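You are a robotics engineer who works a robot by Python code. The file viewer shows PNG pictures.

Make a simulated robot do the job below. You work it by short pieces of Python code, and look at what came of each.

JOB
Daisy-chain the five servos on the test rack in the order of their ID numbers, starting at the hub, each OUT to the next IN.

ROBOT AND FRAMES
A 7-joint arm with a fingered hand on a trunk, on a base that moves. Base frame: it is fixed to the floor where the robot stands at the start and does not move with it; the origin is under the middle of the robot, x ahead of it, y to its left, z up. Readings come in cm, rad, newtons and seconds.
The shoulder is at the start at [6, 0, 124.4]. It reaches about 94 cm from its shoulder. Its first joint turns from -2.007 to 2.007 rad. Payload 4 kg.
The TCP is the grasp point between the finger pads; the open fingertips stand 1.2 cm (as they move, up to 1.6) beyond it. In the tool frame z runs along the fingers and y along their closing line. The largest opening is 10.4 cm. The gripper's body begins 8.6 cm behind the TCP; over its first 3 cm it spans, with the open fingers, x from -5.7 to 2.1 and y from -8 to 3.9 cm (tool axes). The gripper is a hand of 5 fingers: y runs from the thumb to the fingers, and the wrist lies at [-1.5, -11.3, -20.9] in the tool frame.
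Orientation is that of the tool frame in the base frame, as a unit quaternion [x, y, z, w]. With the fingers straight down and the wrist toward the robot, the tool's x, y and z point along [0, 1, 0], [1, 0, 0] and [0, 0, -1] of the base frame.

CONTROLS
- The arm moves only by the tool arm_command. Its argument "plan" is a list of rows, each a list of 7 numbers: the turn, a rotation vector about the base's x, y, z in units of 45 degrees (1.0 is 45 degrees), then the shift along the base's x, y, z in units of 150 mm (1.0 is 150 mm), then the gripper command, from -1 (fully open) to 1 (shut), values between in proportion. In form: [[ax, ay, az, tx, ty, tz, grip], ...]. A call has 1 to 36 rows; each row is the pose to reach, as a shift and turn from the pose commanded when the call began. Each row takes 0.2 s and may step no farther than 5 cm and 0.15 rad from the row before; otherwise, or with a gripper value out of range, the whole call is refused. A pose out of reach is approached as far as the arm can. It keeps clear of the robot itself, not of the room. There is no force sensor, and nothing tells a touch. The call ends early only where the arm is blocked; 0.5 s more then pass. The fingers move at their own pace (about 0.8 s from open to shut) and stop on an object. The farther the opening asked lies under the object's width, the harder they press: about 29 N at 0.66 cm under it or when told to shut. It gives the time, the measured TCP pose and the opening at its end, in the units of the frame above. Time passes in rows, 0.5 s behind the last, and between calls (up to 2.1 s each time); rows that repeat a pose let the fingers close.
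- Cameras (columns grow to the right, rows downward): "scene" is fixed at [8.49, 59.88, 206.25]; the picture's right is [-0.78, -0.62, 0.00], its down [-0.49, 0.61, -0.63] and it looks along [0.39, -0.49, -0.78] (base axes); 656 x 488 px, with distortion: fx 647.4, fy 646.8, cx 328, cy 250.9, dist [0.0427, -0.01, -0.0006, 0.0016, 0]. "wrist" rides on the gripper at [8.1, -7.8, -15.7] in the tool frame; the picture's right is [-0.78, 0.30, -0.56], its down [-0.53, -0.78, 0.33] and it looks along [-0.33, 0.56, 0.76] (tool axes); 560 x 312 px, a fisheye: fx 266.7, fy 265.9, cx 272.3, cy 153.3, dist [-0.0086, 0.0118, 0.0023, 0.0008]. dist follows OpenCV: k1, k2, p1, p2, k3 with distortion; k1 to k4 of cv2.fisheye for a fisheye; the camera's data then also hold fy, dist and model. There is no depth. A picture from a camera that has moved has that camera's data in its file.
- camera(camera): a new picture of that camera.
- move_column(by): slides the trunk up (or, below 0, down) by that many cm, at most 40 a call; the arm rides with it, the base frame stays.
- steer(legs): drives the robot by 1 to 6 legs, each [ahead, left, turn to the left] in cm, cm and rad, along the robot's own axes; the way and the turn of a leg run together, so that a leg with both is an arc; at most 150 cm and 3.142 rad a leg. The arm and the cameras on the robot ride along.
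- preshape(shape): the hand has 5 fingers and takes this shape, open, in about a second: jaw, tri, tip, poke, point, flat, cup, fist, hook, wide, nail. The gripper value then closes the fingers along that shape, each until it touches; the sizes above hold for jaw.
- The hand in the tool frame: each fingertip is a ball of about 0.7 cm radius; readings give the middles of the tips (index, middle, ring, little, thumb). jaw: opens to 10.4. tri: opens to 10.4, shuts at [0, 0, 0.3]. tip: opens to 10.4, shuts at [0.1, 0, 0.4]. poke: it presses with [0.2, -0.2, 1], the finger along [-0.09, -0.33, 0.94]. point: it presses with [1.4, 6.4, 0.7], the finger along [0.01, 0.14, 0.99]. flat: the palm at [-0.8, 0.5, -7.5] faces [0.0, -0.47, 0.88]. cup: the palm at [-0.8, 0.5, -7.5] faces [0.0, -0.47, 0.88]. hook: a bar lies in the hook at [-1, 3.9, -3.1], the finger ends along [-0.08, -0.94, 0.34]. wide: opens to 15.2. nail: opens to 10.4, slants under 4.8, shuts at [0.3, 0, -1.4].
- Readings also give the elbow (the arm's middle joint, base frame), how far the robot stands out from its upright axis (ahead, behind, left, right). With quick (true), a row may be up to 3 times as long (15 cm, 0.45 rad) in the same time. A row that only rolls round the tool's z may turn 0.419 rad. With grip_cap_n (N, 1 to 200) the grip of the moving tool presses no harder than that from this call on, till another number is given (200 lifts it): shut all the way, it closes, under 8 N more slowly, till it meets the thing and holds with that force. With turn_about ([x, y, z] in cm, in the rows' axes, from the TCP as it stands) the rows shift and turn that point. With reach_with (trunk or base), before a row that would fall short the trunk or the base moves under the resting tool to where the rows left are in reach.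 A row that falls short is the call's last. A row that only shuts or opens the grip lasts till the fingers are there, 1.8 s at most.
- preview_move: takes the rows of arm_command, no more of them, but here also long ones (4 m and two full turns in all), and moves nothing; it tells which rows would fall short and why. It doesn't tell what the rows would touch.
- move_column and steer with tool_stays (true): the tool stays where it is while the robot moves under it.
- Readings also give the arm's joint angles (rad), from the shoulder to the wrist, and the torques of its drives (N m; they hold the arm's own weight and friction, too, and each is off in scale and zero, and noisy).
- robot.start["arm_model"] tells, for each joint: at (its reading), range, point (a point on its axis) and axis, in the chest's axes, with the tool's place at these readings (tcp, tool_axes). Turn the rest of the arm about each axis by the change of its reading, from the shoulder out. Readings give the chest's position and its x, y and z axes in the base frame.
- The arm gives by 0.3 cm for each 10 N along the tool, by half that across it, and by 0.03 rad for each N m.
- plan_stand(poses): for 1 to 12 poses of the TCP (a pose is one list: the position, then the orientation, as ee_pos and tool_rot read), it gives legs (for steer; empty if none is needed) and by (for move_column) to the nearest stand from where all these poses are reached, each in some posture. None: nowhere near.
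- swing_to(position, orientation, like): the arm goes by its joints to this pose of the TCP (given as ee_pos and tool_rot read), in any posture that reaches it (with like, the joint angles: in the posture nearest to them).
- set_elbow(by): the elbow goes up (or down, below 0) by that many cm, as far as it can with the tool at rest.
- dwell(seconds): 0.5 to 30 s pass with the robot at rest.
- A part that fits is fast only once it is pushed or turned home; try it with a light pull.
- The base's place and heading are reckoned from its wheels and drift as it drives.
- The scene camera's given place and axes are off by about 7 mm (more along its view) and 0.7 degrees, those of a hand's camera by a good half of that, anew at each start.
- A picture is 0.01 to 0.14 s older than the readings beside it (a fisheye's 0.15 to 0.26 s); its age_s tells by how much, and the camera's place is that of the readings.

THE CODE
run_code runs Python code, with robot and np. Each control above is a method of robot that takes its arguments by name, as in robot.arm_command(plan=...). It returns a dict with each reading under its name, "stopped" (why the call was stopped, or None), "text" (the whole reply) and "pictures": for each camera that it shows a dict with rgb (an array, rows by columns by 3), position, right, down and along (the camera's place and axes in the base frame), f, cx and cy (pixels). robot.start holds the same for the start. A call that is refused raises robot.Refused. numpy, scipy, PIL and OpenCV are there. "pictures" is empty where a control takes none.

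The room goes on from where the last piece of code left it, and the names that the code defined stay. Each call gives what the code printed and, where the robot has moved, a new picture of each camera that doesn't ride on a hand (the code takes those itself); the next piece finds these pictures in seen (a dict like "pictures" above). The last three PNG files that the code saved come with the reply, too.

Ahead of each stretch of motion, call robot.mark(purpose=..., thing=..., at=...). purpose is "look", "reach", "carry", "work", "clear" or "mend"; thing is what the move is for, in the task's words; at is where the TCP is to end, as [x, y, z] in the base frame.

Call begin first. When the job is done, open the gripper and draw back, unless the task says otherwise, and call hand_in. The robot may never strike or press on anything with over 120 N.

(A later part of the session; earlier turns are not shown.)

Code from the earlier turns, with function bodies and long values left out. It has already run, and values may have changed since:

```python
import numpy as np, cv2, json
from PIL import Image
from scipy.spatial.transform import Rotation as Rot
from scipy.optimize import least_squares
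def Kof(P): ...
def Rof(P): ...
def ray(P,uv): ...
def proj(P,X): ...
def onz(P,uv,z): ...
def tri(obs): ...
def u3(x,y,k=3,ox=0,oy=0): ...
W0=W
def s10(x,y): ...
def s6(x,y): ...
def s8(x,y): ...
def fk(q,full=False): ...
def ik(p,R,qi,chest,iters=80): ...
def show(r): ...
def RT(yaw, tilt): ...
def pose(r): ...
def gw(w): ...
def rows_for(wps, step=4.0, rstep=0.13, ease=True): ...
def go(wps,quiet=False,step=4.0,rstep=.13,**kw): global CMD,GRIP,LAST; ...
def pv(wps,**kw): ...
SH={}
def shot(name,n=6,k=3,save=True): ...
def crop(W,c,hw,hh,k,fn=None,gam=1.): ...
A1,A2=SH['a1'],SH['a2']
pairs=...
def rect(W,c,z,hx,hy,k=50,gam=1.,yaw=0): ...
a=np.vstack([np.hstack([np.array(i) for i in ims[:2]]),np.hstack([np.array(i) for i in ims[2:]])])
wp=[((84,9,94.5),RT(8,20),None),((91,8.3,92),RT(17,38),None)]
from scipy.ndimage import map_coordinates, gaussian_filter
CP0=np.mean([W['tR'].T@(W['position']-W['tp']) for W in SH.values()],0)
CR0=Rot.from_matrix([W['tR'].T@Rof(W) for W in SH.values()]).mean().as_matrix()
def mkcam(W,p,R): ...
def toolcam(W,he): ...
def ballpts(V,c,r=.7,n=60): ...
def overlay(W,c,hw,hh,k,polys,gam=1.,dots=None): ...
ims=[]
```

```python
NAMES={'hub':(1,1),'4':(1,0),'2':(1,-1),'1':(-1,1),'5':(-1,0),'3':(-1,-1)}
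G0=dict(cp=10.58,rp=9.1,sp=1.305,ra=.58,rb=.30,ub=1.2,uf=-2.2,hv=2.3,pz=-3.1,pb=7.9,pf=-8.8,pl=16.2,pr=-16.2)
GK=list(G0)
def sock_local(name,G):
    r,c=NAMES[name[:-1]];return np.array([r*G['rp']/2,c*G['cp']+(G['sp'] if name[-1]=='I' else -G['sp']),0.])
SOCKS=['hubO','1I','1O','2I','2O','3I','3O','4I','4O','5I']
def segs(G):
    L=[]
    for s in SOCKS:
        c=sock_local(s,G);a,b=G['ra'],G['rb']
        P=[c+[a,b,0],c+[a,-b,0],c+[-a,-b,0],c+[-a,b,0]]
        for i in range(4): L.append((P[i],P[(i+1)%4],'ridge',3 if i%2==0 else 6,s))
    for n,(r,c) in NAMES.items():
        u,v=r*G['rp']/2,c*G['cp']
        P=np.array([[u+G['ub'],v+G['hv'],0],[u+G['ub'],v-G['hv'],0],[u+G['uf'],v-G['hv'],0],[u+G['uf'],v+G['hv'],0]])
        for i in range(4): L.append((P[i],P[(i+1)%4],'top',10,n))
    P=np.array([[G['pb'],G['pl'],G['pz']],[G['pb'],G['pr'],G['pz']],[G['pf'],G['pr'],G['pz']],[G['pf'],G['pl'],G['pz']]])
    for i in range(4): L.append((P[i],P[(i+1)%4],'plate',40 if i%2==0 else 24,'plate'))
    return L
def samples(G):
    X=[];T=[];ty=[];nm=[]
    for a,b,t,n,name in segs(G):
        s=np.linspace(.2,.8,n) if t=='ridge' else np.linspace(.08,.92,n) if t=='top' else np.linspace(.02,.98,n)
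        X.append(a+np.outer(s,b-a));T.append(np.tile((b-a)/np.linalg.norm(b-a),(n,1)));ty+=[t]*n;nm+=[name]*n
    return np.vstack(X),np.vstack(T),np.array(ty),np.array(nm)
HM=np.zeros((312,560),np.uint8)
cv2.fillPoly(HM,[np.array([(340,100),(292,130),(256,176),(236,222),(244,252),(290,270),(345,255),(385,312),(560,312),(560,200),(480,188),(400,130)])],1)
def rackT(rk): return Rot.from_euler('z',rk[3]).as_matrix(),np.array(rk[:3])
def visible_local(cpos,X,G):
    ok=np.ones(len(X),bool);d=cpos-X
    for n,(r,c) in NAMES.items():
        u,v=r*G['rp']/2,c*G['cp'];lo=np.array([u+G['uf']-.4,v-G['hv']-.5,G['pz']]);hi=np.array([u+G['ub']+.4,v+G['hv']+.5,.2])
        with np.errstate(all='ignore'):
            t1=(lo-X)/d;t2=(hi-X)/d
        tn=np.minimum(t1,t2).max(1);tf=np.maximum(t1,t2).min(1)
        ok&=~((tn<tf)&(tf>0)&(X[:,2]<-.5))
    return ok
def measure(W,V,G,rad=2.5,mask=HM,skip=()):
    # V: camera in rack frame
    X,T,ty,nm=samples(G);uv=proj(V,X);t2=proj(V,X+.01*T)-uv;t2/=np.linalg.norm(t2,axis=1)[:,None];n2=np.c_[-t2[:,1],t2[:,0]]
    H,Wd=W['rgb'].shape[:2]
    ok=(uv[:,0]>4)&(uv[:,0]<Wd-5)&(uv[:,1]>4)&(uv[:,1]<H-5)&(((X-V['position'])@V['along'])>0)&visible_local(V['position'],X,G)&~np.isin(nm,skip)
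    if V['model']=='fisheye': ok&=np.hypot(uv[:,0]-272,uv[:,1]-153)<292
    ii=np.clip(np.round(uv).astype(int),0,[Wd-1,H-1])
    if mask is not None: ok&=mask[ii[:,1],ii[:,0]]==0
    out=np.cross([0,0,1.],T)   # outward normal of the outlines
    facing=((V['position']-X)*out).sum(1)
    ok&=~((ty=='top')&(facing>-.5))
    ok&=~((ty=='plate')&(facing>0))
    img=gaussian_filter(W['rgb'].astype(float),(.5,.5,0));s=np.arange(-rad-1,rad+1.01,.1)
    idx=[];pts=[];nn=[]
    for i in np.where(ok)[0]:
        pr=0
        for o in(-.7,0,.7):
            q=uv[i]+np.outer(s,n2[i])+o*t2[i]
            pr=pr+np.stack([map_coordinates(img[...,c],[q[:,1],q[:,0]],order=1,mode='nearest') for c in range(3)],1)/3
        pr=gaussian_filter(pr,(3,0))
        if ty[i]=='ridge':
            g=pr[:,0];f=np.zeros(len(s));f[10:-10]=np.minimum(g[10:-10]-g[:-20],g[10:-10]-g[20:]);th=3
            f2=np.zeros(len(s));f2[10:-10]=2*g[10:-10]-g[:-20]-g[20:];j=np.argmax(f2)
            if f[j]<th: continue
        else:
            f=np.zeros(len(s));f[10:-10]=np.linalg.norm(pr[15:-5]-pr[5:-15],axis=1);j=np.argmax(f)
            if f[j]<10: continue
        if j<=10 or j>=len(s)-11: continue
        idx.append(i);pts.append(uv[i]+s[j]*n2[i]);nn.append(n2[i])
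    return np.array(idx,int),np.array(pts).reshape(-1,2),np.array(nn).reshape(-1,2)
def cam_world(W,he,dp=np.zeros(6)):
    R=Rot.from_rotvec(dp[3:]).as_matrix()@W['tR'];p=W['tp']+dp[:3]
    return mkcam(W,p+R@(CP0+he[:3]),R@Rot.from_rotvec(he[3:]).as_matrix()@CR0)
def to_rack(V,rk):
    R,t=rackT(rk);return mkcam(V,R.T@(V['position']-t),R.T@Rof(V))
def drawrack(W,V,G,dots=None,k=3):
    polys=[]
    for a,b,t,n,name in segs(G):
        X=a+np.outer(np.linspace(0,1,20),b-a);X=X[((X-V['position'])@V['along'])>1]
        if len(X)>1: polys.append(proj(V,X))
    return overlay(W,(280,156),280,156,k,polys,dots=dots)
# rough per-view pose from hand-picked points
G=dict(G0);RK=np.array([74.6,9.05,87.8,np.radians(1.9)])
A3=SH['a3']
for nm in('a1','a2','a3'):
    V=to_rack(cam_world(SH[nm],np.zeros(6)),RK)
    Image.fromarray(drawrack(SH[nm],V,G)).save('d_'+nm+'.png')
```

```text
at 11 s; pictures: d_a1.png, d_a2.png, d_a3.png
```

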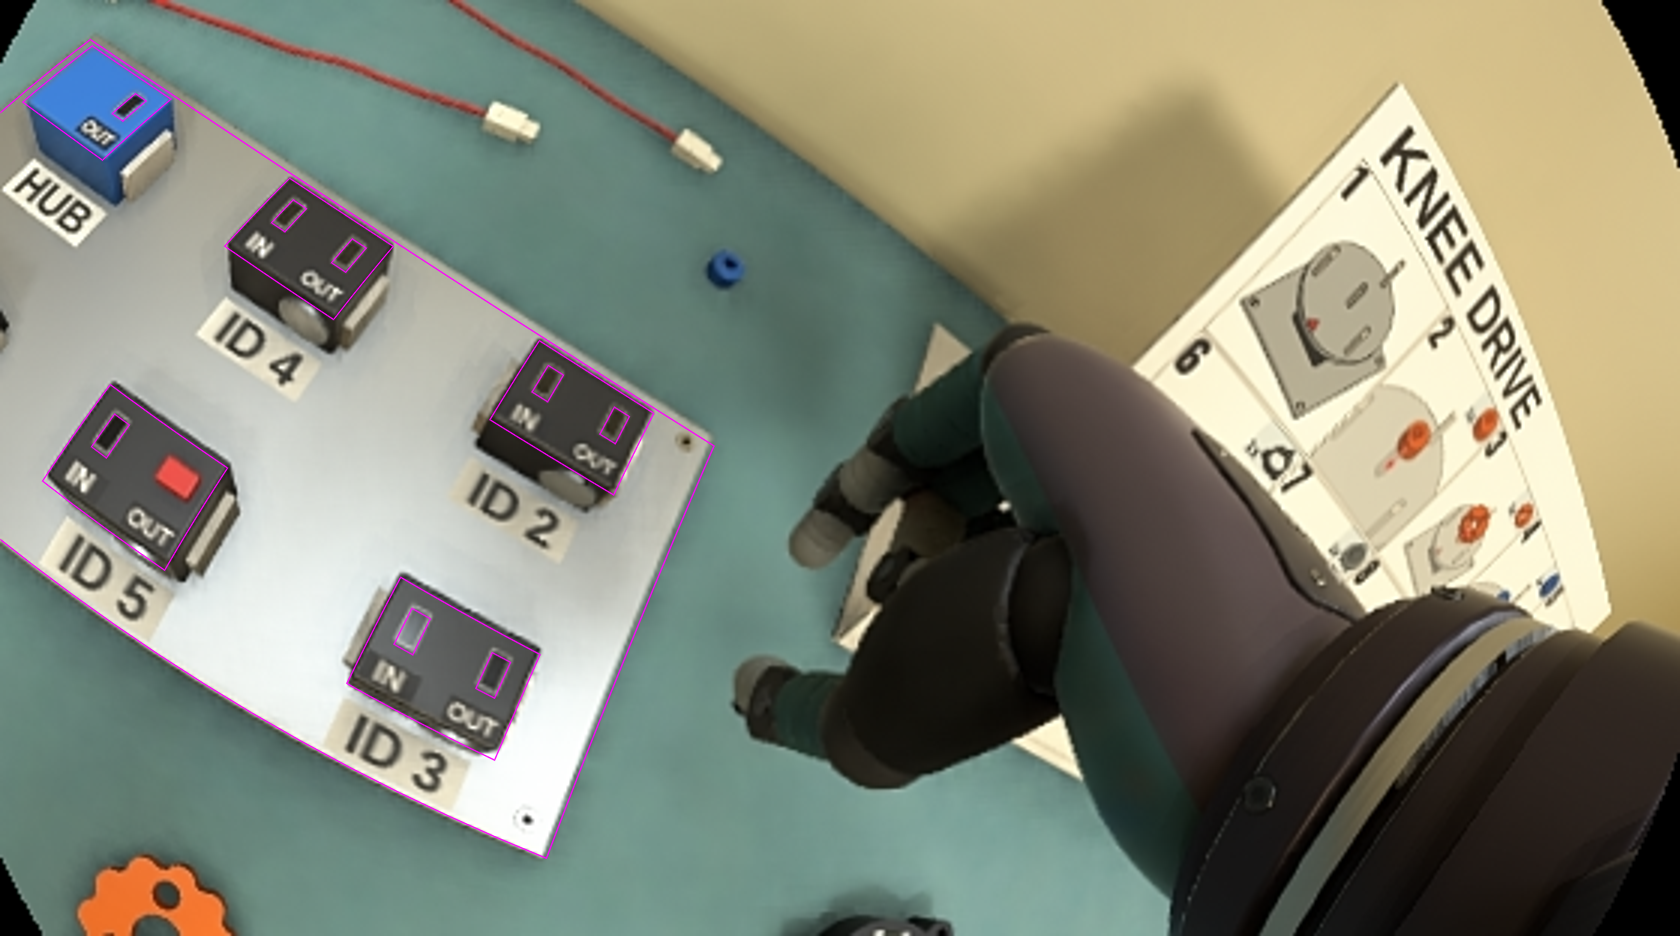

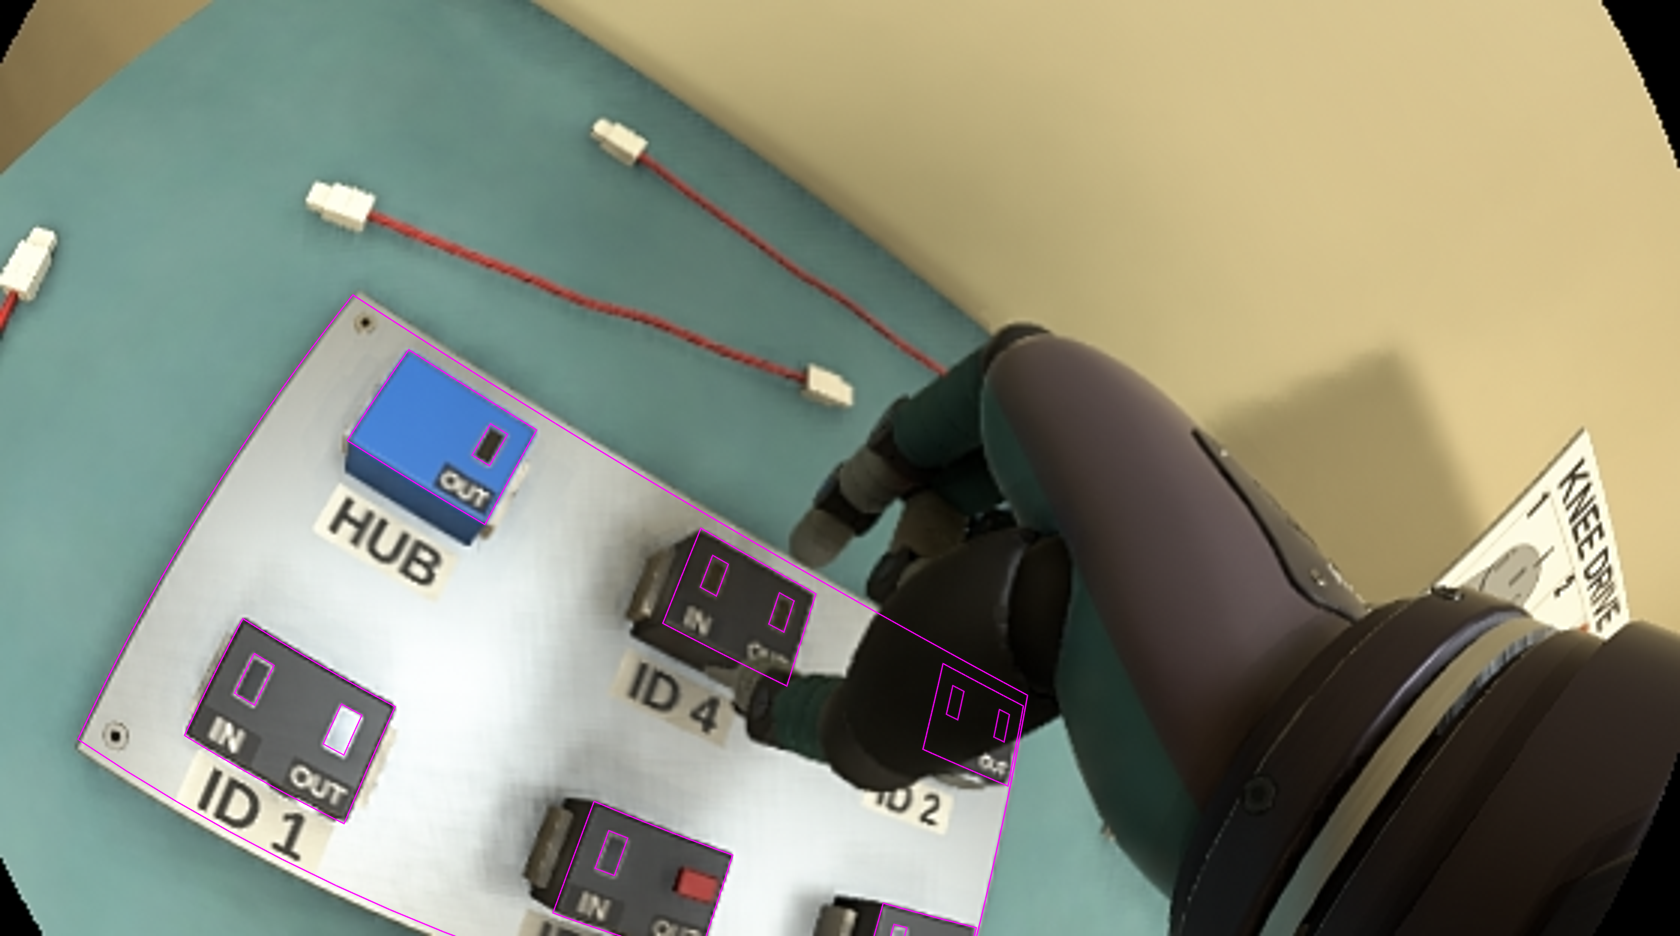

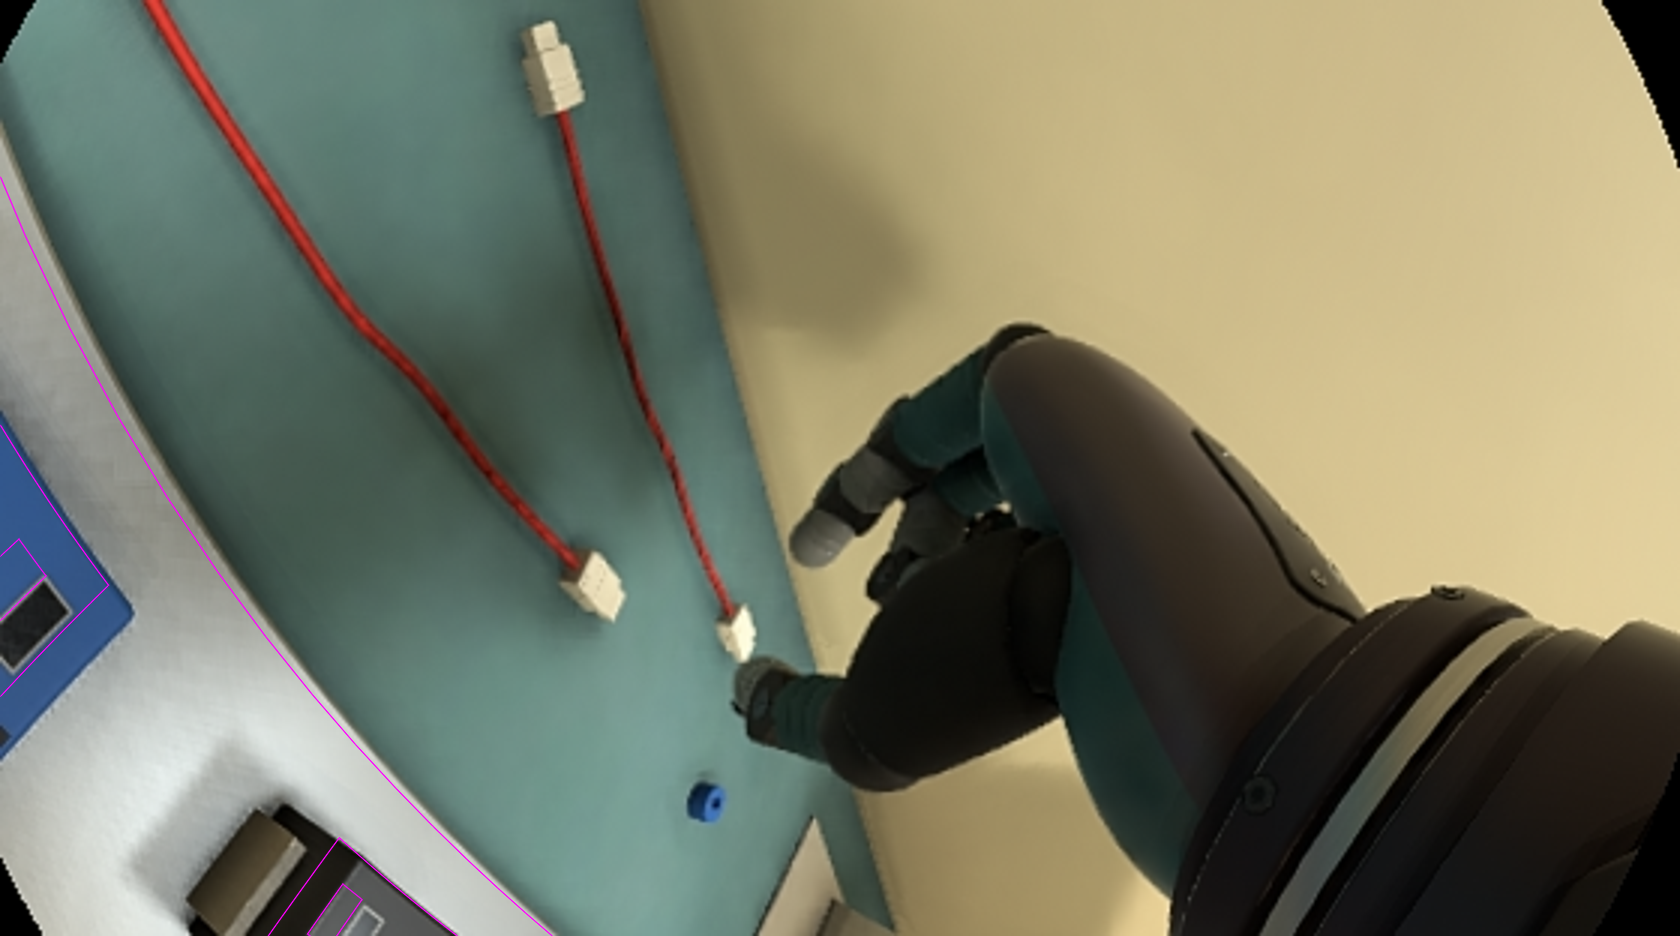

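```python
def rim(name,su,sv): return lambda G: sock_local(name,G)+[su*G['ra'],sv*G['rb'],0]
def sc(name): return lambda G: sock_local(name,G)
PTS={'a3':[(rim('hubO',1,1),u3(45,577)),(rim('hubO',1,-1),u3(72,612)),(rim('hubO',-1,-1),u3(14,673)),(rim('4I',1,1),u3(366,906)),(rim('4I',1,-1),u3(383,922))],
 'a1':[(sc('hubO'),u3(130,105)),(sc('4I'),u3(289,213)),(sc('5I'),u3(111,432)),(sc('3O'),u3(494,671)),(sc('2O'),u3(613,423))],
 'a2':[(sc('hubO'),u3(489,445)),(sc('4I'),u3(712,577)),(sc('5I'),u3(612,855)),(sc('1I'),u3(253,681)),(sc('1O'),u3(343,731))]}
FREE={'blue':{'a1':u3(729,264),'a3':u3(716,803)},
 'A1cord':{'a1':u3(677,140),'a3':u3(729,613)},
 'A2cord':{'a2':u3(640,157),'a3':u3(562,110)},
 'B1cord':{'a1':u3(486,114),'a2':u3(807,378),'a3':u3(574,565)},
 'signc':{'a1':u3(936,323),'a3':u3(814,816)},
 'signtop':{'a1':u3(1399,83),'a2':u3(1585,428)},
 'screwBL':{'a2':u3(365,322)},}
FREE.pop('screwBL')
HE=np.zeros(6);DP={};FP={k:tri([(SH[n],uv) for n,uv in v.items()])[0] for k,v in FREE.items()};MEAS={}
SP,SR=.08,np.radians(.12)
def ba(views,useedges=True,ptsig=1.,fitG=True):
    global HE,RK,G,DP,FP
    fk_=list(FREE)
    x0=np.r_[HE,RK,[G[k] for k in GK],np.concatenate([DP.get(n,np.zeros(6)) for n in views]),np.concatenate([FP[k] for k in fk_])]
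    nG=len(GK)
    def unpack(x):
        o=10+nG
        return x[:6],x[6:10],dict(zip(GK,x[10:o])),{n:x[o+6*i:o+6*i+6] for i,n in enumerate(views)},{k:x[o+6*len(views)+3*i:o+6*len(views)+3*i+3] for i,k in enumerate(fk_)}
    def rob(r): return np.sign(r)*np.sqrt(np.log1p(r**2))
    def res(x,info=False):
        he,rk,g,dp,fp=unpack(x);R=[he[:3]/.3,he[3:]/np.radians(.45),np.array([(g[k]-G0[k])/.3 for k in GK])];X=samples(g)[0]
        for n in views:
            Vw=cam_world(SH[n],he,dp[n]);V=to_rack(Vw,rk);R+=[dp[n][:3]/SP,dp[n][3:]/SR]
            for f,uv in PTS.get(n,[]): R.append((proj(V,f(g))[0]-uv)/ptsig)
            for k in fk_:
                if n in FREE[k]: R.append((proj(Vw,fp[k])[0]-FREE[k][n])/.7)
            if useedges and n in MEAS:
                idx,pts,nn=MEAS[n];e=((proj(V,X[idx])-pts)*nn).sum(1);R.append(rob(e/.4)*.8)
                if info: print(n,len(e),'med',round(np.median(np.abs(e)),3),'dp',dp[n][:3],np.degrees(dp[n][3:]))
        return np.concatenate(R)
    s=least_squares(res,x0,x_scale='jac',max_nfev=25)
    HE,RK,G,dp,FP=unpack(s.x);DP.update(dp);res(s.x,True)
    sd=np.sqrt(np.diag(np.linalg.inv(s.jac.T@s.jac)))
    print('HE',HE[:3],np.degrees(HE[3:]),'sd',sd[:3],np.degrees(sd[3:6]));print('RK',RK[:3],np.degrees(RK[3]),'sd',sd[6:9]);print({k:round(float(v),3) for k,v in G.items()})
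def remeasure(n,rad=2.5,**kw):
    MEAS[n]=measure(SH[n],to_rack(cam_world(SH[n],HE,DP.get(n,np.zeros(6))),RK),G,rad,**kw)
VIEWS=['a1','a2','a3']
G0.update(pb=8.1,pf=-9.0,pl=16.1,pr=-16.1);G=dict(G0)
ba(VIEWS,False,.5)
for rad in (3,1.5):
    for n in VIEWS: remeasure(n,rad)
    ba(VIEWS,True,1.)
print(FP)
for nm in VIEWS:
    V=to_rack(cam_world(SH[nm],HE,DP[nm]),RK)
    Image.fromarray(drawrack(SH[nm],V,G,MEAS[nm][1])).save('d_'+nm+'.png')
```

```text
HE [-0.04  0.17 -0.37] [-0.41 -0.23  0.03] sd [0.18 0.28 0.19] [0.26 0.24 0.25]
RK [74.86  8.91 88.48] 1.8976599928768025 sd [0.3  0.16 0.19]
{'cp': 10.472, 'rp': 8.996, 'sp': 1.295, 'ra': 0.555, 'rb': 0.293, 'ub': 1.2, 'uf': -2.2, 'hv': 2.3, 'pz': -3.1, 'pb': 8.1, 'pf': -9.0, 'pl': 16.1, 'pr': -16.1}
a1 307 med 0.128 dp [-0.1   0.02  0.05] [ 0.12  0.08 -0.09]
a2 237 med 0.126 dp [ 0.06 -0.07 -0.02] [-0.07  0.    0.02]
a3 65 med 0.096 dp [ 0.04  0.05 -0.03] [-0.04 -0.05  0.12]
HE [-0.07  0.18 -0.39] [-0.44 -0.19  0.06] sd [0.15 0.28 0.18] [0.14 0.1  0.23]
RK [74.89  8.89 88.48] 1.8928826917568762 sd [0.29 0.14 0.18]
{'cp': 10.492, 'rp': 8.991, 'sp': 1.3, 'ra': 0.557, 'rb': 0.295, 'ub': 1.257, 'uf': -2.103, 'hv': 2.278, 'pz': -2.846, 'pb': 7.977, 'pf': -8.821, 'pl': 15.853, 'pr': -15.866}
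a1 307 med 0.102 dp [-0.1   0.02  0.05] [ 0.11  0.08 -0.09]
a2 239 med 0.107 dp [ 0.05 -0.07 -0.02] [-0.06  0.01  0.02]
a3 65 med 0.102 dp [ 0.04  0.05 -0.03] [-0.04 -0.05  0.12]
HE [-0.07  0.18 -0.39] [-0.44 -0.21  0.05] sd [0.15 0.28 0.18] [0.14 0.1  0.23]
RK [74.9   8.89 88.48] 1.910766868906821 sd [0.29 0.14 0.18]
{'cp': 10.492, 'rp': 8.991, 'sp': 1.3, 'ra': 0.557, 'rb': 0.295, 'ub': 1.255, 'uf': -2.104, 'hv': 2.277, 'pz': -2.845, 'pb': 7.977, 'pf': -8.821, 'pl': 15.851, 'pr': -15.869}
{'blue': array([91.49, -3.9 , 85.65]), 'A1cord': array([96.7 ,  1.44, 85.22]), 'A2cord': array([96.11, 20.16, 85.08]), 'B1cord': array([90.82,  8.91, 85.27]), 'signc': array([ 97.83, -15.2 ,  85.12]), 'signtop': array([ 93.69, -15.29, 111.34])}
at 11 s; pictures: d_a1.png, d_a2.png, d_a3.png
```

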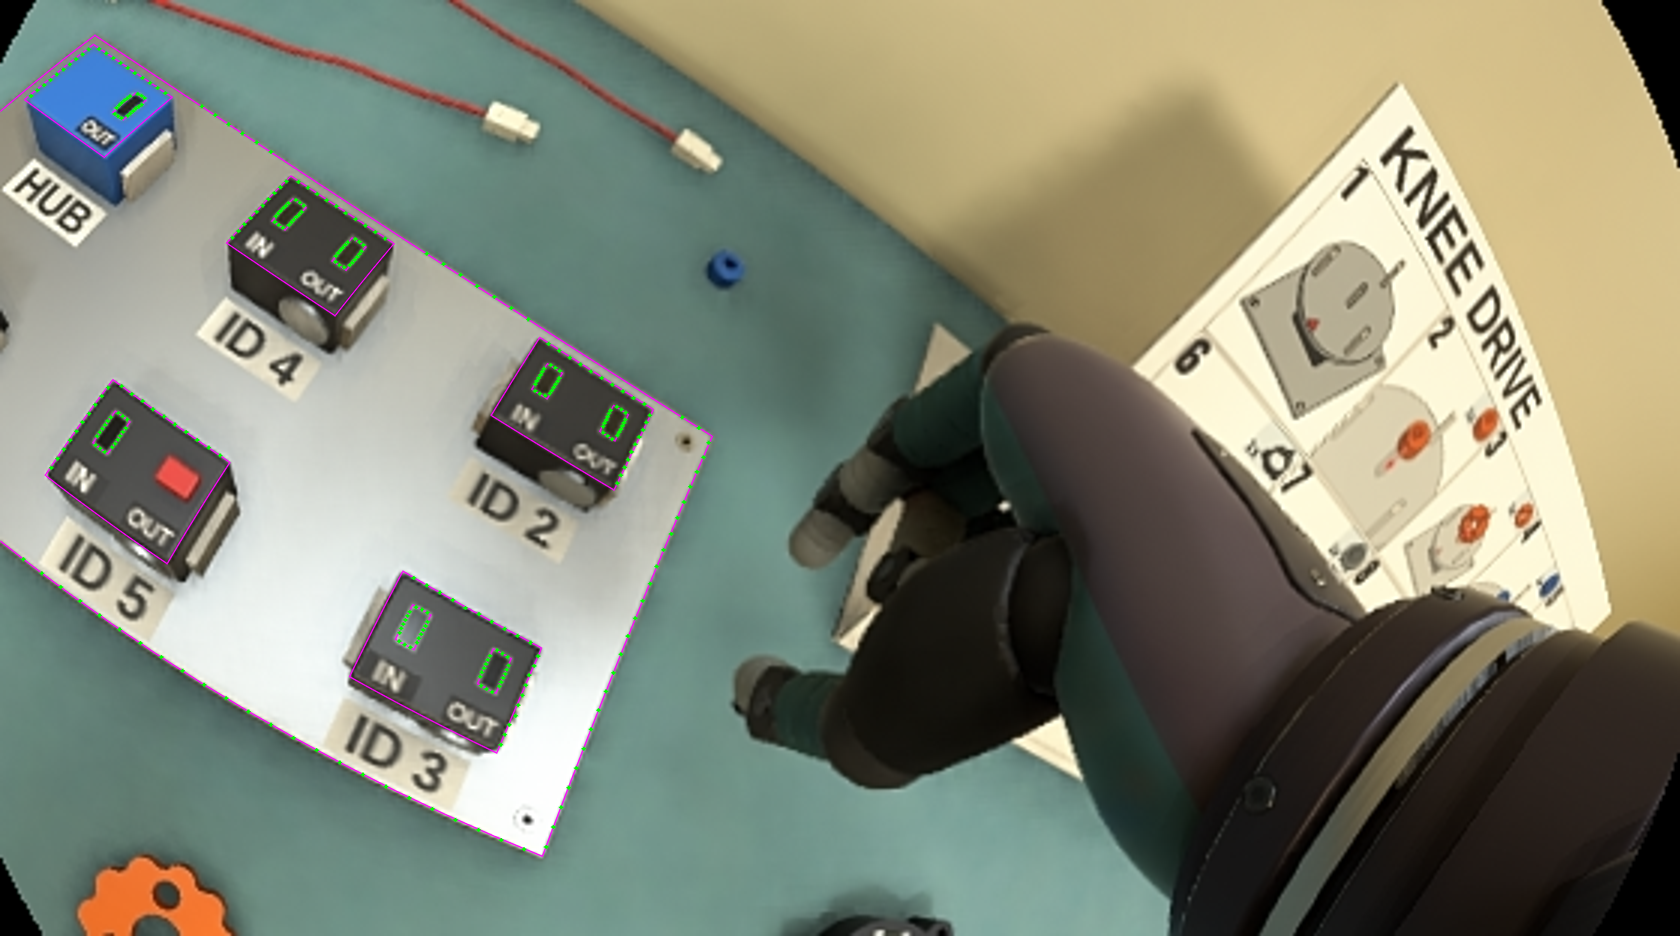

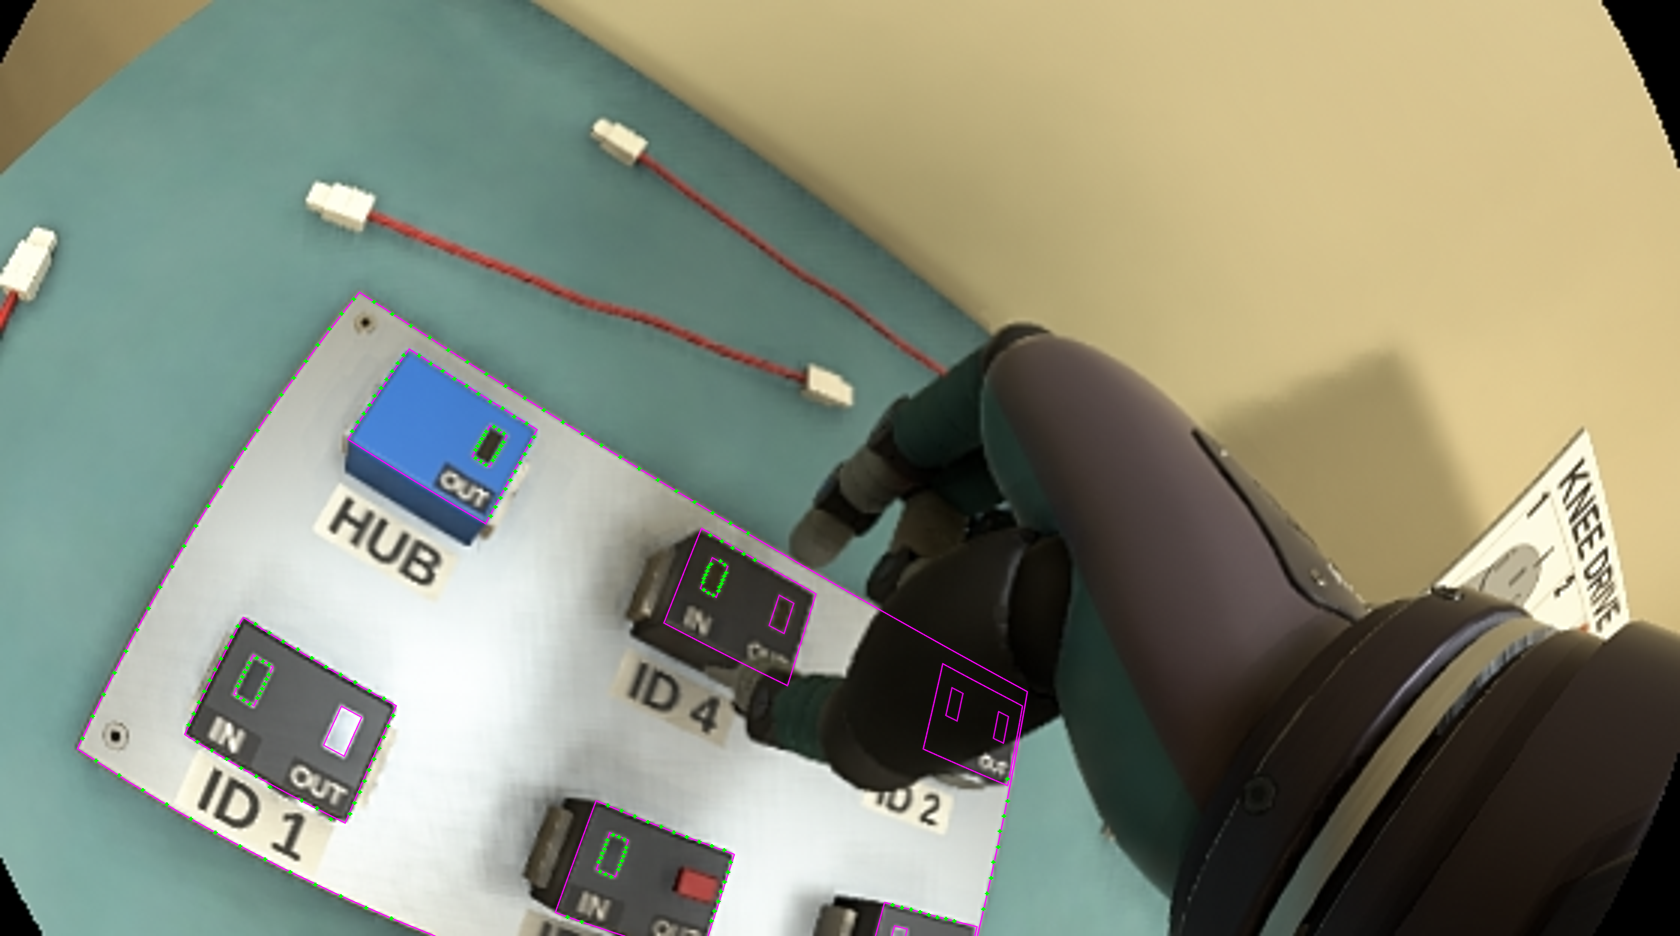

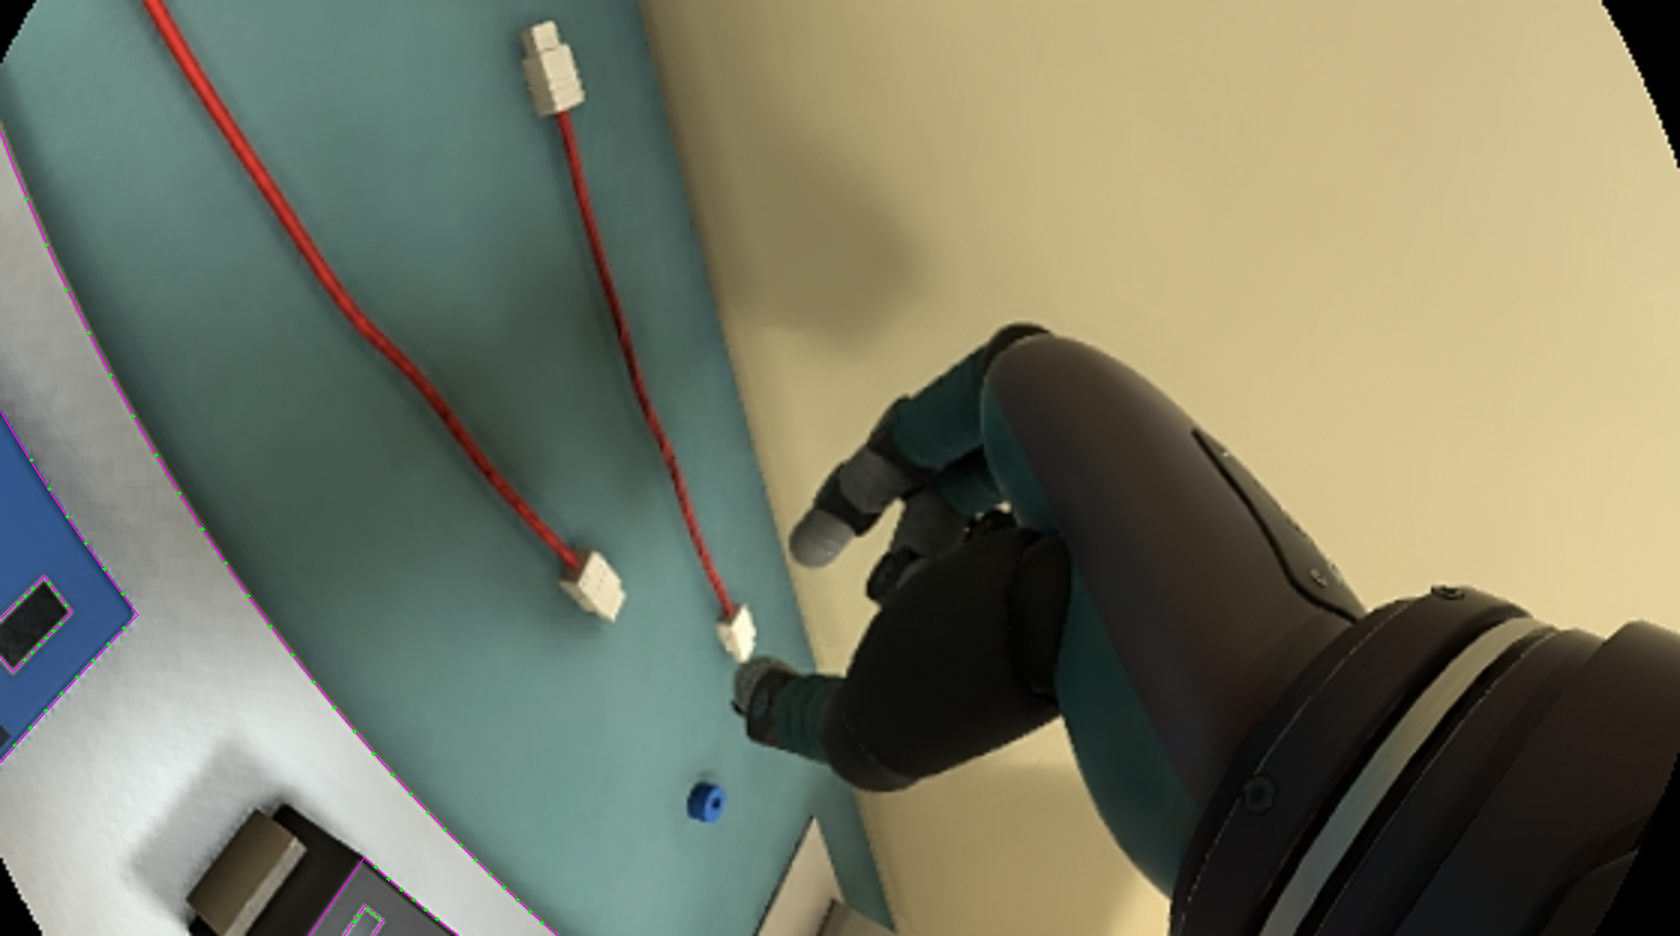

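```python
# plug frame: origin at the shoulder centre, x along the nose, y across the width, z across the thickness
PD=dict(L=1.8,w=.62,h=.42,nl=.8,nw=.48,nh=.23)
def boxes(D): return [(np.array([-D['L'],-D['w'],-D['h']]),np.array([0,D['w'],D['h']])),(np.array([0,-D['nw'],-D['nh']]),np.array([D['nl'],D['nw'],D['nh']]))]
def psamples(D):
    X=[];T=[];N1=[];N2=[];B=[]
    for bi,(lo,hi) in enumerate(boxes(D)):
        for ax in range(3):
            a,b=[i for i in range(3) if i!=ax];n=[[10,7,5],[5,6,3]][bi][ax]
            for sa in(0,1):
                for sb in(0,1):
                    if bi==1 and ax!=0 and ((a==0 and sa==0)): continue
                    for s in np.linspace(.15,.85,n):
                        p=np.zeros(3);p[ax]=lo[ax]+s*(hi[ax]-lo[ax]);p[a]=(lo,hi)[sa][a];p[b]=(lo,hi)[sb][b]
                        X.append(p);T.append(np.eye(3)[ax]);N1.append(np.eye(3)[a]*(2*sa-1));N2.append(np.eye(3)[b]*(2*sb-1));B.append(bi)
    return map(np.array,(X,T,N1,N2,B))
def hitbox(X,d,lo,hi,tmin=1e-3):
    with np.errstate(all='ignore'):
        t1=(lo-X)/d;t2=(hi-X)/d
    tn=np.minimum(t1,t2).max(1);tf=np.maximum(t1,t2).min(1)
    return (tn<tf)&(tf>tmin)
def local(V,p,R): return mkcam(V,R.T@(V['position']-p),R.T@Rof(V))
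def pvis(V,D):
    X,T,N1,N2,B=psamples(D);d=V['position']-X;d/=np.linalg.norm(d,axis=1)[:,None]
    f1=(d*N1).sum(1);f2=(d*N2).sum(1);vis=(f1>0)|(f2>0);sil=(f1>0)^(f2>0);over=np.zeros(len(X),bool)
    for bi,(lo,hi) in enumerate(boxes(D)):
        vis&=~((B!=bi)&hitbox(X,d,lo,hi));over|=(B!=bi)&hitbox(X,-d,lo-.05,hi+.05)
    return X,T,N1,N2,B,vis,sil,over,np.minimum(np.abs(f1),np.abs(f2))
def pmeasure(W,V,D,rad=2.,mask=None,crease=True):
    X,T,N1,N2,B,vis,sil,over,fm=pvis(V,D)
    uv=proj(V,X);t2=proj(V,X+.01*T)-uv;t2/=np.linalg.norm(t2,axis=1)[:,None];n2=np.c_[-t2[:,1],t2[:,0]]
    o=proj(V,X+.01*(N1+N2))-uv;n2*=np.sign((o*n2).sum(1))[:,None]
    H,Wd=W['rgb'].shape[:2];ok=vis&~over&(uv[:,0]>3)&(uv[:,0]<Wd-4)&(uv[:,1]>3)&(uv[:,1]<H-4)
    ok&=sil|((fm>.25)&crease)
    img=gaussian_filter(W['rgb'].astype(float),(.4,.4,0));s=np.arange(-rad-1,rad+1.01,.1);idx=[];pts=[];nn=[]
    for i in np.where(ok)[0]:
        if mask is not None and mask[int(round(uv[i,1])),int(round(uv[i,0]))]: continue
        pr=0
        for o in(-.5,0,.5):
            q=uv[i]+np.outer(s,n2[i])+o*t2[i]
            pr=pr+np.stack([map_coordinates(img[...,c],[q[:,1],q[:,0]],order=1,mode='nearest') for c in range(3)],1)/3
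        if (pr[:,0]>1.7*pr[:,1]+5).any(): continue
        g=gaussian_filter(pr[:,0],2);f=np.zeros(len(s));f[10:-10]=g[5:-15]-g[15:-5]
        if not sil[i]: f=np.abs(f)
        j=np.argmax(f)
        if f[j]<10 or j<=10 or j>=len(s)-11: continue
        idx.append(i);pts.append(uv[i]+s[j]*n2[i]);nn.append(n2[i])
    return np.array(idx,int),np.array(pts).reshape(-1,2),np.array(nn).reshape(-1,2)
def plines(V,D):
    X,T,N1,N2,B,vis,sil,over,fm=pvis(V,D)
    return [proj(V,[x-.08*t,x+.08*t]) for x,t in zip(X[vis],T[vis])]
def Rz(a): return Rot.from_euler('z',a).as_matrix()
def CW(n): return cam_world(SH[n],HE,DP.get(n,np.zeros(6)))
PL={'B1':[91.3,7.2,np.radians(-75)],'A1':[96.75,-.35,np.radians(-88)],'A2':[96.1,21.95,np.radians(88)],'B2':[85.3,28.7,np.radians(106)],'C1':[77,36.5,np.radians(18)]}
OBS=[('B1','a1'),('B1','a2'),('B1','a3'),('A1','a1'),('A2','a2'),('A2','a3'),('B2','a2'),('C1','a2')]
ZC=85.25
for k,(n,a,b) in {'B2':('a2',u3(309,193),u3(372,213)),'C1':('a2',u3(44,231),u3(15,294)),'B1':('a1',u3(539,129),u3(486,114)),'A1':('a1',u3(718,167),u3(677,140)),'A2':('a2',u3(595,127),u3(640,157))}.items():
    a=onz(CW(n),a,ZC+.1)[0];b=onz(CW(n),b,ZC)[0];d=(a-b)[:2];print(k,np.linalg.norm(d));d/=np.linalg.norm(d);PL[k]=[*(b[:2]+1.8*d),np.arctan2(d[1],d[0])]
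def rob(r): return np.sign(r)*np.sqrt(np.log1p(r**2))
for rad in(2.5,1.5,1.):
    M=[pmeasure(SH[n],local(CW(n),np.r_[PL[k][:2],ZC],Rz(PL[k][2])),PD,rad) for k,n in OBS]
    def res(x):
        D=dict(zip(PD,x[:6]));X=list(psamples(D))[0];pl=dict(zip(PL,x[7:].reshape(-1,3)));R=[]
        for (k,n),(idx,pts,nn) in zip(OBS,M):
            V=local(CW(n),np.r_[pl[k][:2],x[6]],Rz(pl[k][2]));R.append(rob(((proj(V,X[idx])-pts)*nn).sum(1)/.4))
        return np.concatenate(R)
    s=least_squares(res,np.r_[list(PD.values()),ZC,np.ravel(list(PL.values()))])
    PD=dict(zip(PD,s.x[:6]));ZC=s.x[6];PL=dict(zip(PL,s.x[7:].reshape(-1,3)))
    print({k:round(float(v),3) for k,v in PD.items()},ZC,np.median(np.abs(s.fun))*.4)
print({k:(v[:2],np.degrees(v[2]).round(1)) for k,v in PL.items()})
ims=[]
for (k,n),m in zip(OBS,M):
    V=local(CW(n),np.r_[PL[k][:2],ZC],Rz(PL[k][2]));ims.append(overlay(SH[n],proj(V,[-.5,0,0])[0],18,18,12,plines(V,PD),dots=m[1]))
Image.fromarray(np.vstack([np.hstack(ims[:4]),np.hstack(ims[4:])])).save('c1.png')
ims=[]
for nm in ('a0','a3'):
    W=SH[nm];V=toolcam(W,HE);row=[]
    for i in (0,4):
        c=proj(V,W['tips'][i])[0]
        row.append(overlay(W,c,22,20,14,[ballpts(V,W['tips'][i])],gam=.6))
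    ims.append(np.hstack(row))
Image.fromarray(np.vstack(ims)).save('c2.png')
```

```text
B2 2.535123327714802
C1 2.424690228546785
B1 2.490033533083159
A1 2.422131042114219
A2 2.434094902364318
{'L': 1.637, 'w': 0.613, 'h': 0.329, 'nl': 0.74, 'nw': 0.459, 'nh': 0.168} 85.2667231175825 0.14955327928311254
{'L': 1.643, 'w': 0.608, 'h': 0.329, 'nl': 0.731, 'nw': 0.475, 'nh': 0.178} 85.24863945690163 0.13532325323977998
{'L': 1.642, 'w': 0.608, 'h': 0.33, 'nl': 0.732, 'nw': 0.481, 'nh': 0.18} 85.25165092884502 0.11802858867281452
{'B1': (array([91.31,  7.34]), np.float64(-73.9)), 'A1': (array([96.8 , -0.19]), np.float64(-88.2)), 'A2': (array([95.84, 21.88]), np.float64(93.7)), 'B2': (array([84.83, 28.46]), np.float64(107.2)), 'C1': (array([76.68, 35.65]), np.float64(19.0))}
at 11 s; pictures: c1.png, c2.png
```

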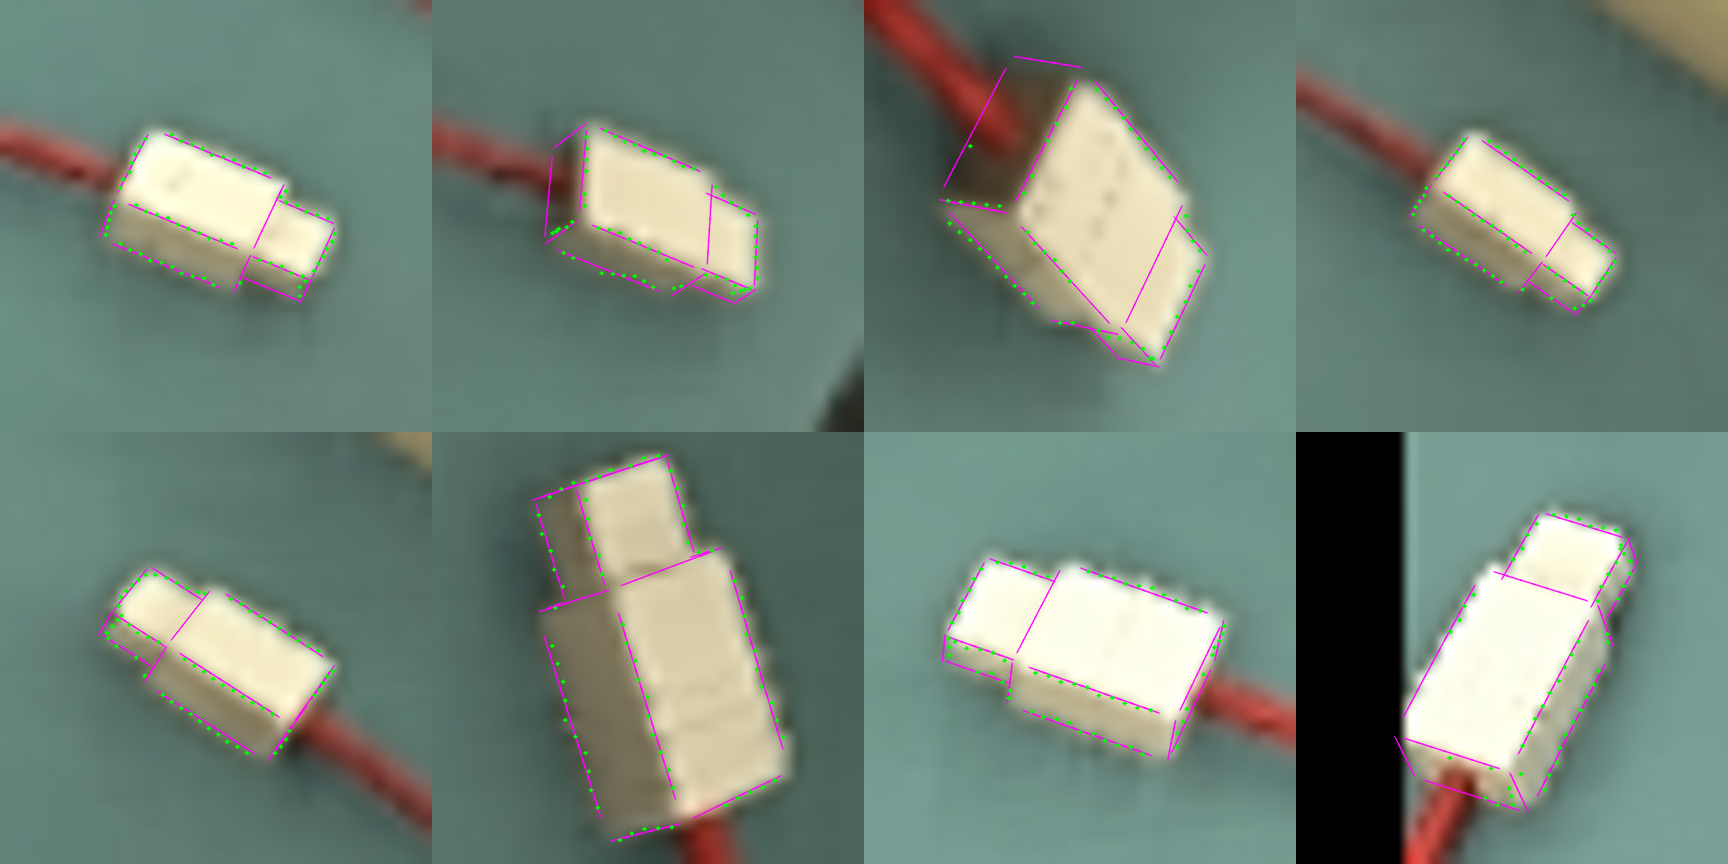

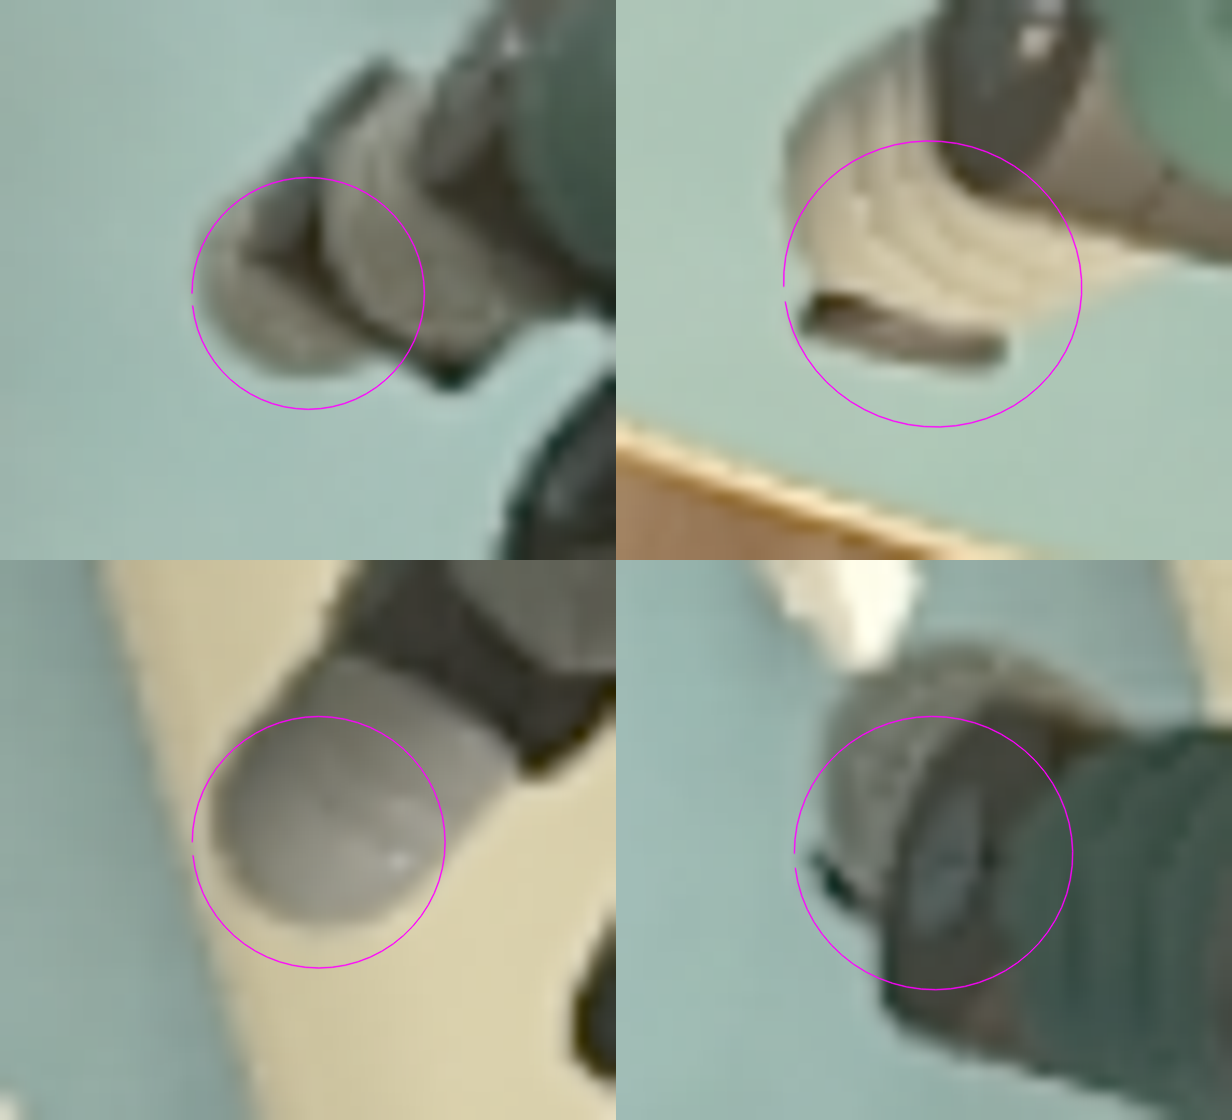

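```python
V=toolcam(SH['a3'],HE);V0=toolcam(SH['a0'],HE)
TIPOBS=[(SH['a3']['tips'][0],proj(V,SH['a3']['tips'][0])[0]+[.7,-2.]),(SH['a3']['tips'][4],proj(V,SH['a3']['tips'][4])[0]+[2.2,-4.2]),
        (W0['tips'][0],proj(V0,W0['tips'][0])[0]+[0,-1.8]),(W0['tips'][4],proj(V0,W0['tips'][4])[0]+[.3,-4.5])]
EXTRA=[lambda he:np.concatenate([(proj(toolcam(SH['a3'],he),x)[0]-uv)/2. for x,uv in TIPOBS])]
G0.update(G);G0.update(cp=10.5,rp=9.,sp=1.3)
GS={k:.05 for k in GK};GS.update(cp=.005,rp=.005,sp=.003)
def ba(views):
    global HE,RK,G,DP,FP
    fk_=list(FREE);nG=len(GK)
    x0=np.r_[HE,RK,[G[k] for k in GK],np.concatenate([DP.get(n,np.zeros(6)) for n in views]),np.concatenate([FP[k] for k in fk_])]
    def unpack(x):
        o=10+nG
        return x[:6],x[6:10],dict(zip(GK,x[10:o])),{n:x[o+6*i:o+6*i+6] for i,n in enumerate(views)},{k:x[o+6*len(views)+3*i:o+6*len(views)+3*i+3] for i,k in enumerate(fk_)}
    def res(x,info=False):
        he,rk,g,dp,fp=unpack(x);R=[he[:3]/.3,he[3:]/np.radians(.45),np.array([(g[k]-G0[k])/GS[k] for k in GK])]+[f(he) for f in EXTRA];X=samples(g)[0]
        for n in views:
            Vw=cam_world(SH[n],he,dp[n]);V=to_rack(Vw,rk);R+=[dp[n][:3]/SP,dp[n][3:]/SR]
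            for k in fk_:
                if n in FREE[k]: R.append((proj(Vw,fp[k])[0]-FREE[k][n])/.7)
            if n in MEAS:
                idx,pts,nn=MEAS[n];e=((proj(V,X[idx])-pts)*nn).sum(1);R.append(rob(e/.4)*.8)
                if info: print(n,len(e),'med',round(np.median(np.abs(e)),3),'dp',dp[n][:3],np.degrees(dp[n][3:]))
        return np.concatenate(R)
    s=least_squares(res,x0,x_scale='jac',max_nfev=15)
    HE,RK,G,dp,FP=unpack(s.x);DP.update(dp);res(s.x,True)
    sd=np.sqrt(np.diag(np.linalg.inv(s.jac.T@s.jac)))
    print('HE',HE[:3],np.degrees(HE[3:]),'sd',sd[:3],np.degrees(sd[3:6]));print('RK',RK[:3],np.degrees(RK[3]),'sd',sd[6:9])
RKo=RK.copy()
ba(VIEWS)
# keep plug places in the rack's frame
Ro,to=rackT(RKo)
PLR={k:np.r_[Ro.T@(np.r_[v[:2],ZC]-to),v[2]-RKo[3]] for k,v in PL.items()}
ZCR=ZC-RKo[2]
def r2w(X): R,t=rackT(RK);return np.array(X)@R.T+t
def w2r(X): R,t=rackT(RK);return (np.array(X)-t)@R
TIPC=np.array([.03,0,.4])
def grasp_pose(plr,tilt,hz,back=1.05):
    # plr: shoulder x,y,z,yaw in rack frame; hz: tip-centre height over the table
    psi=plr[3]+RK[3];c=r2w(plr[:3])-back*np.array([np.cos(psi),np.sin(psi),0]);c[2]=RK[2]+ZCR-PD['h']+hz
    R=RT(np.degrees(psi)+(90 if tilt>0 else -90),tilt)
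    return c-R@TIPC,R
p,R=grasp_pose(PLR['B1'],42,1.0);print(p,RK[2]+ZCR-PD['h'])
robot.mark(purpose='reach',thing='plug of the red lead for hub to ID 1',at=p.tolist())
go([(p+[0,0,2],R,gw(2.4),2.5),(p,R,None,1.)])
W=shot('a4',n=8)
```

```text
a1 307 med 0.102 dp [-0.11 -0.    0.04] [ 0.12  0.06 -0.1 ]
a2 239 med 0.108 dp [ 0.06 -0.07 -0.02] [-0.06 -0.    0.02]
a3 65 med 0.154 dp [ 0.05  0.07 -0.02] [-0.05 -0.04  0.11]
HE [-0.07 -0.08 -0.46] [-0.44 -0.21  0.08] sd [0.09 0.1  0.14] [0.12 0.1  0.21]
RK [74.63  8.87 88.53] 1.8825944169579272 sd [0.12 0.1  0.13]
[90.69  8.56 86.29] 84.9725580428339
t 12.8 n 4 pos [90.59  8.6  86.14] err [-0.1   0.04 -0.15] roterr [ 0.01  0.31 -0.05] w 2.13 q [-0.1   1.24  0.39  1.22  1.24 -0.81 -2.02] tips [-0.02, 1.78, 0.44] [-0.03, -2.05, 0.31] chest [17.26, 0.18, 116.27]
at 13 s; pictures: scene, w_a4.png
```

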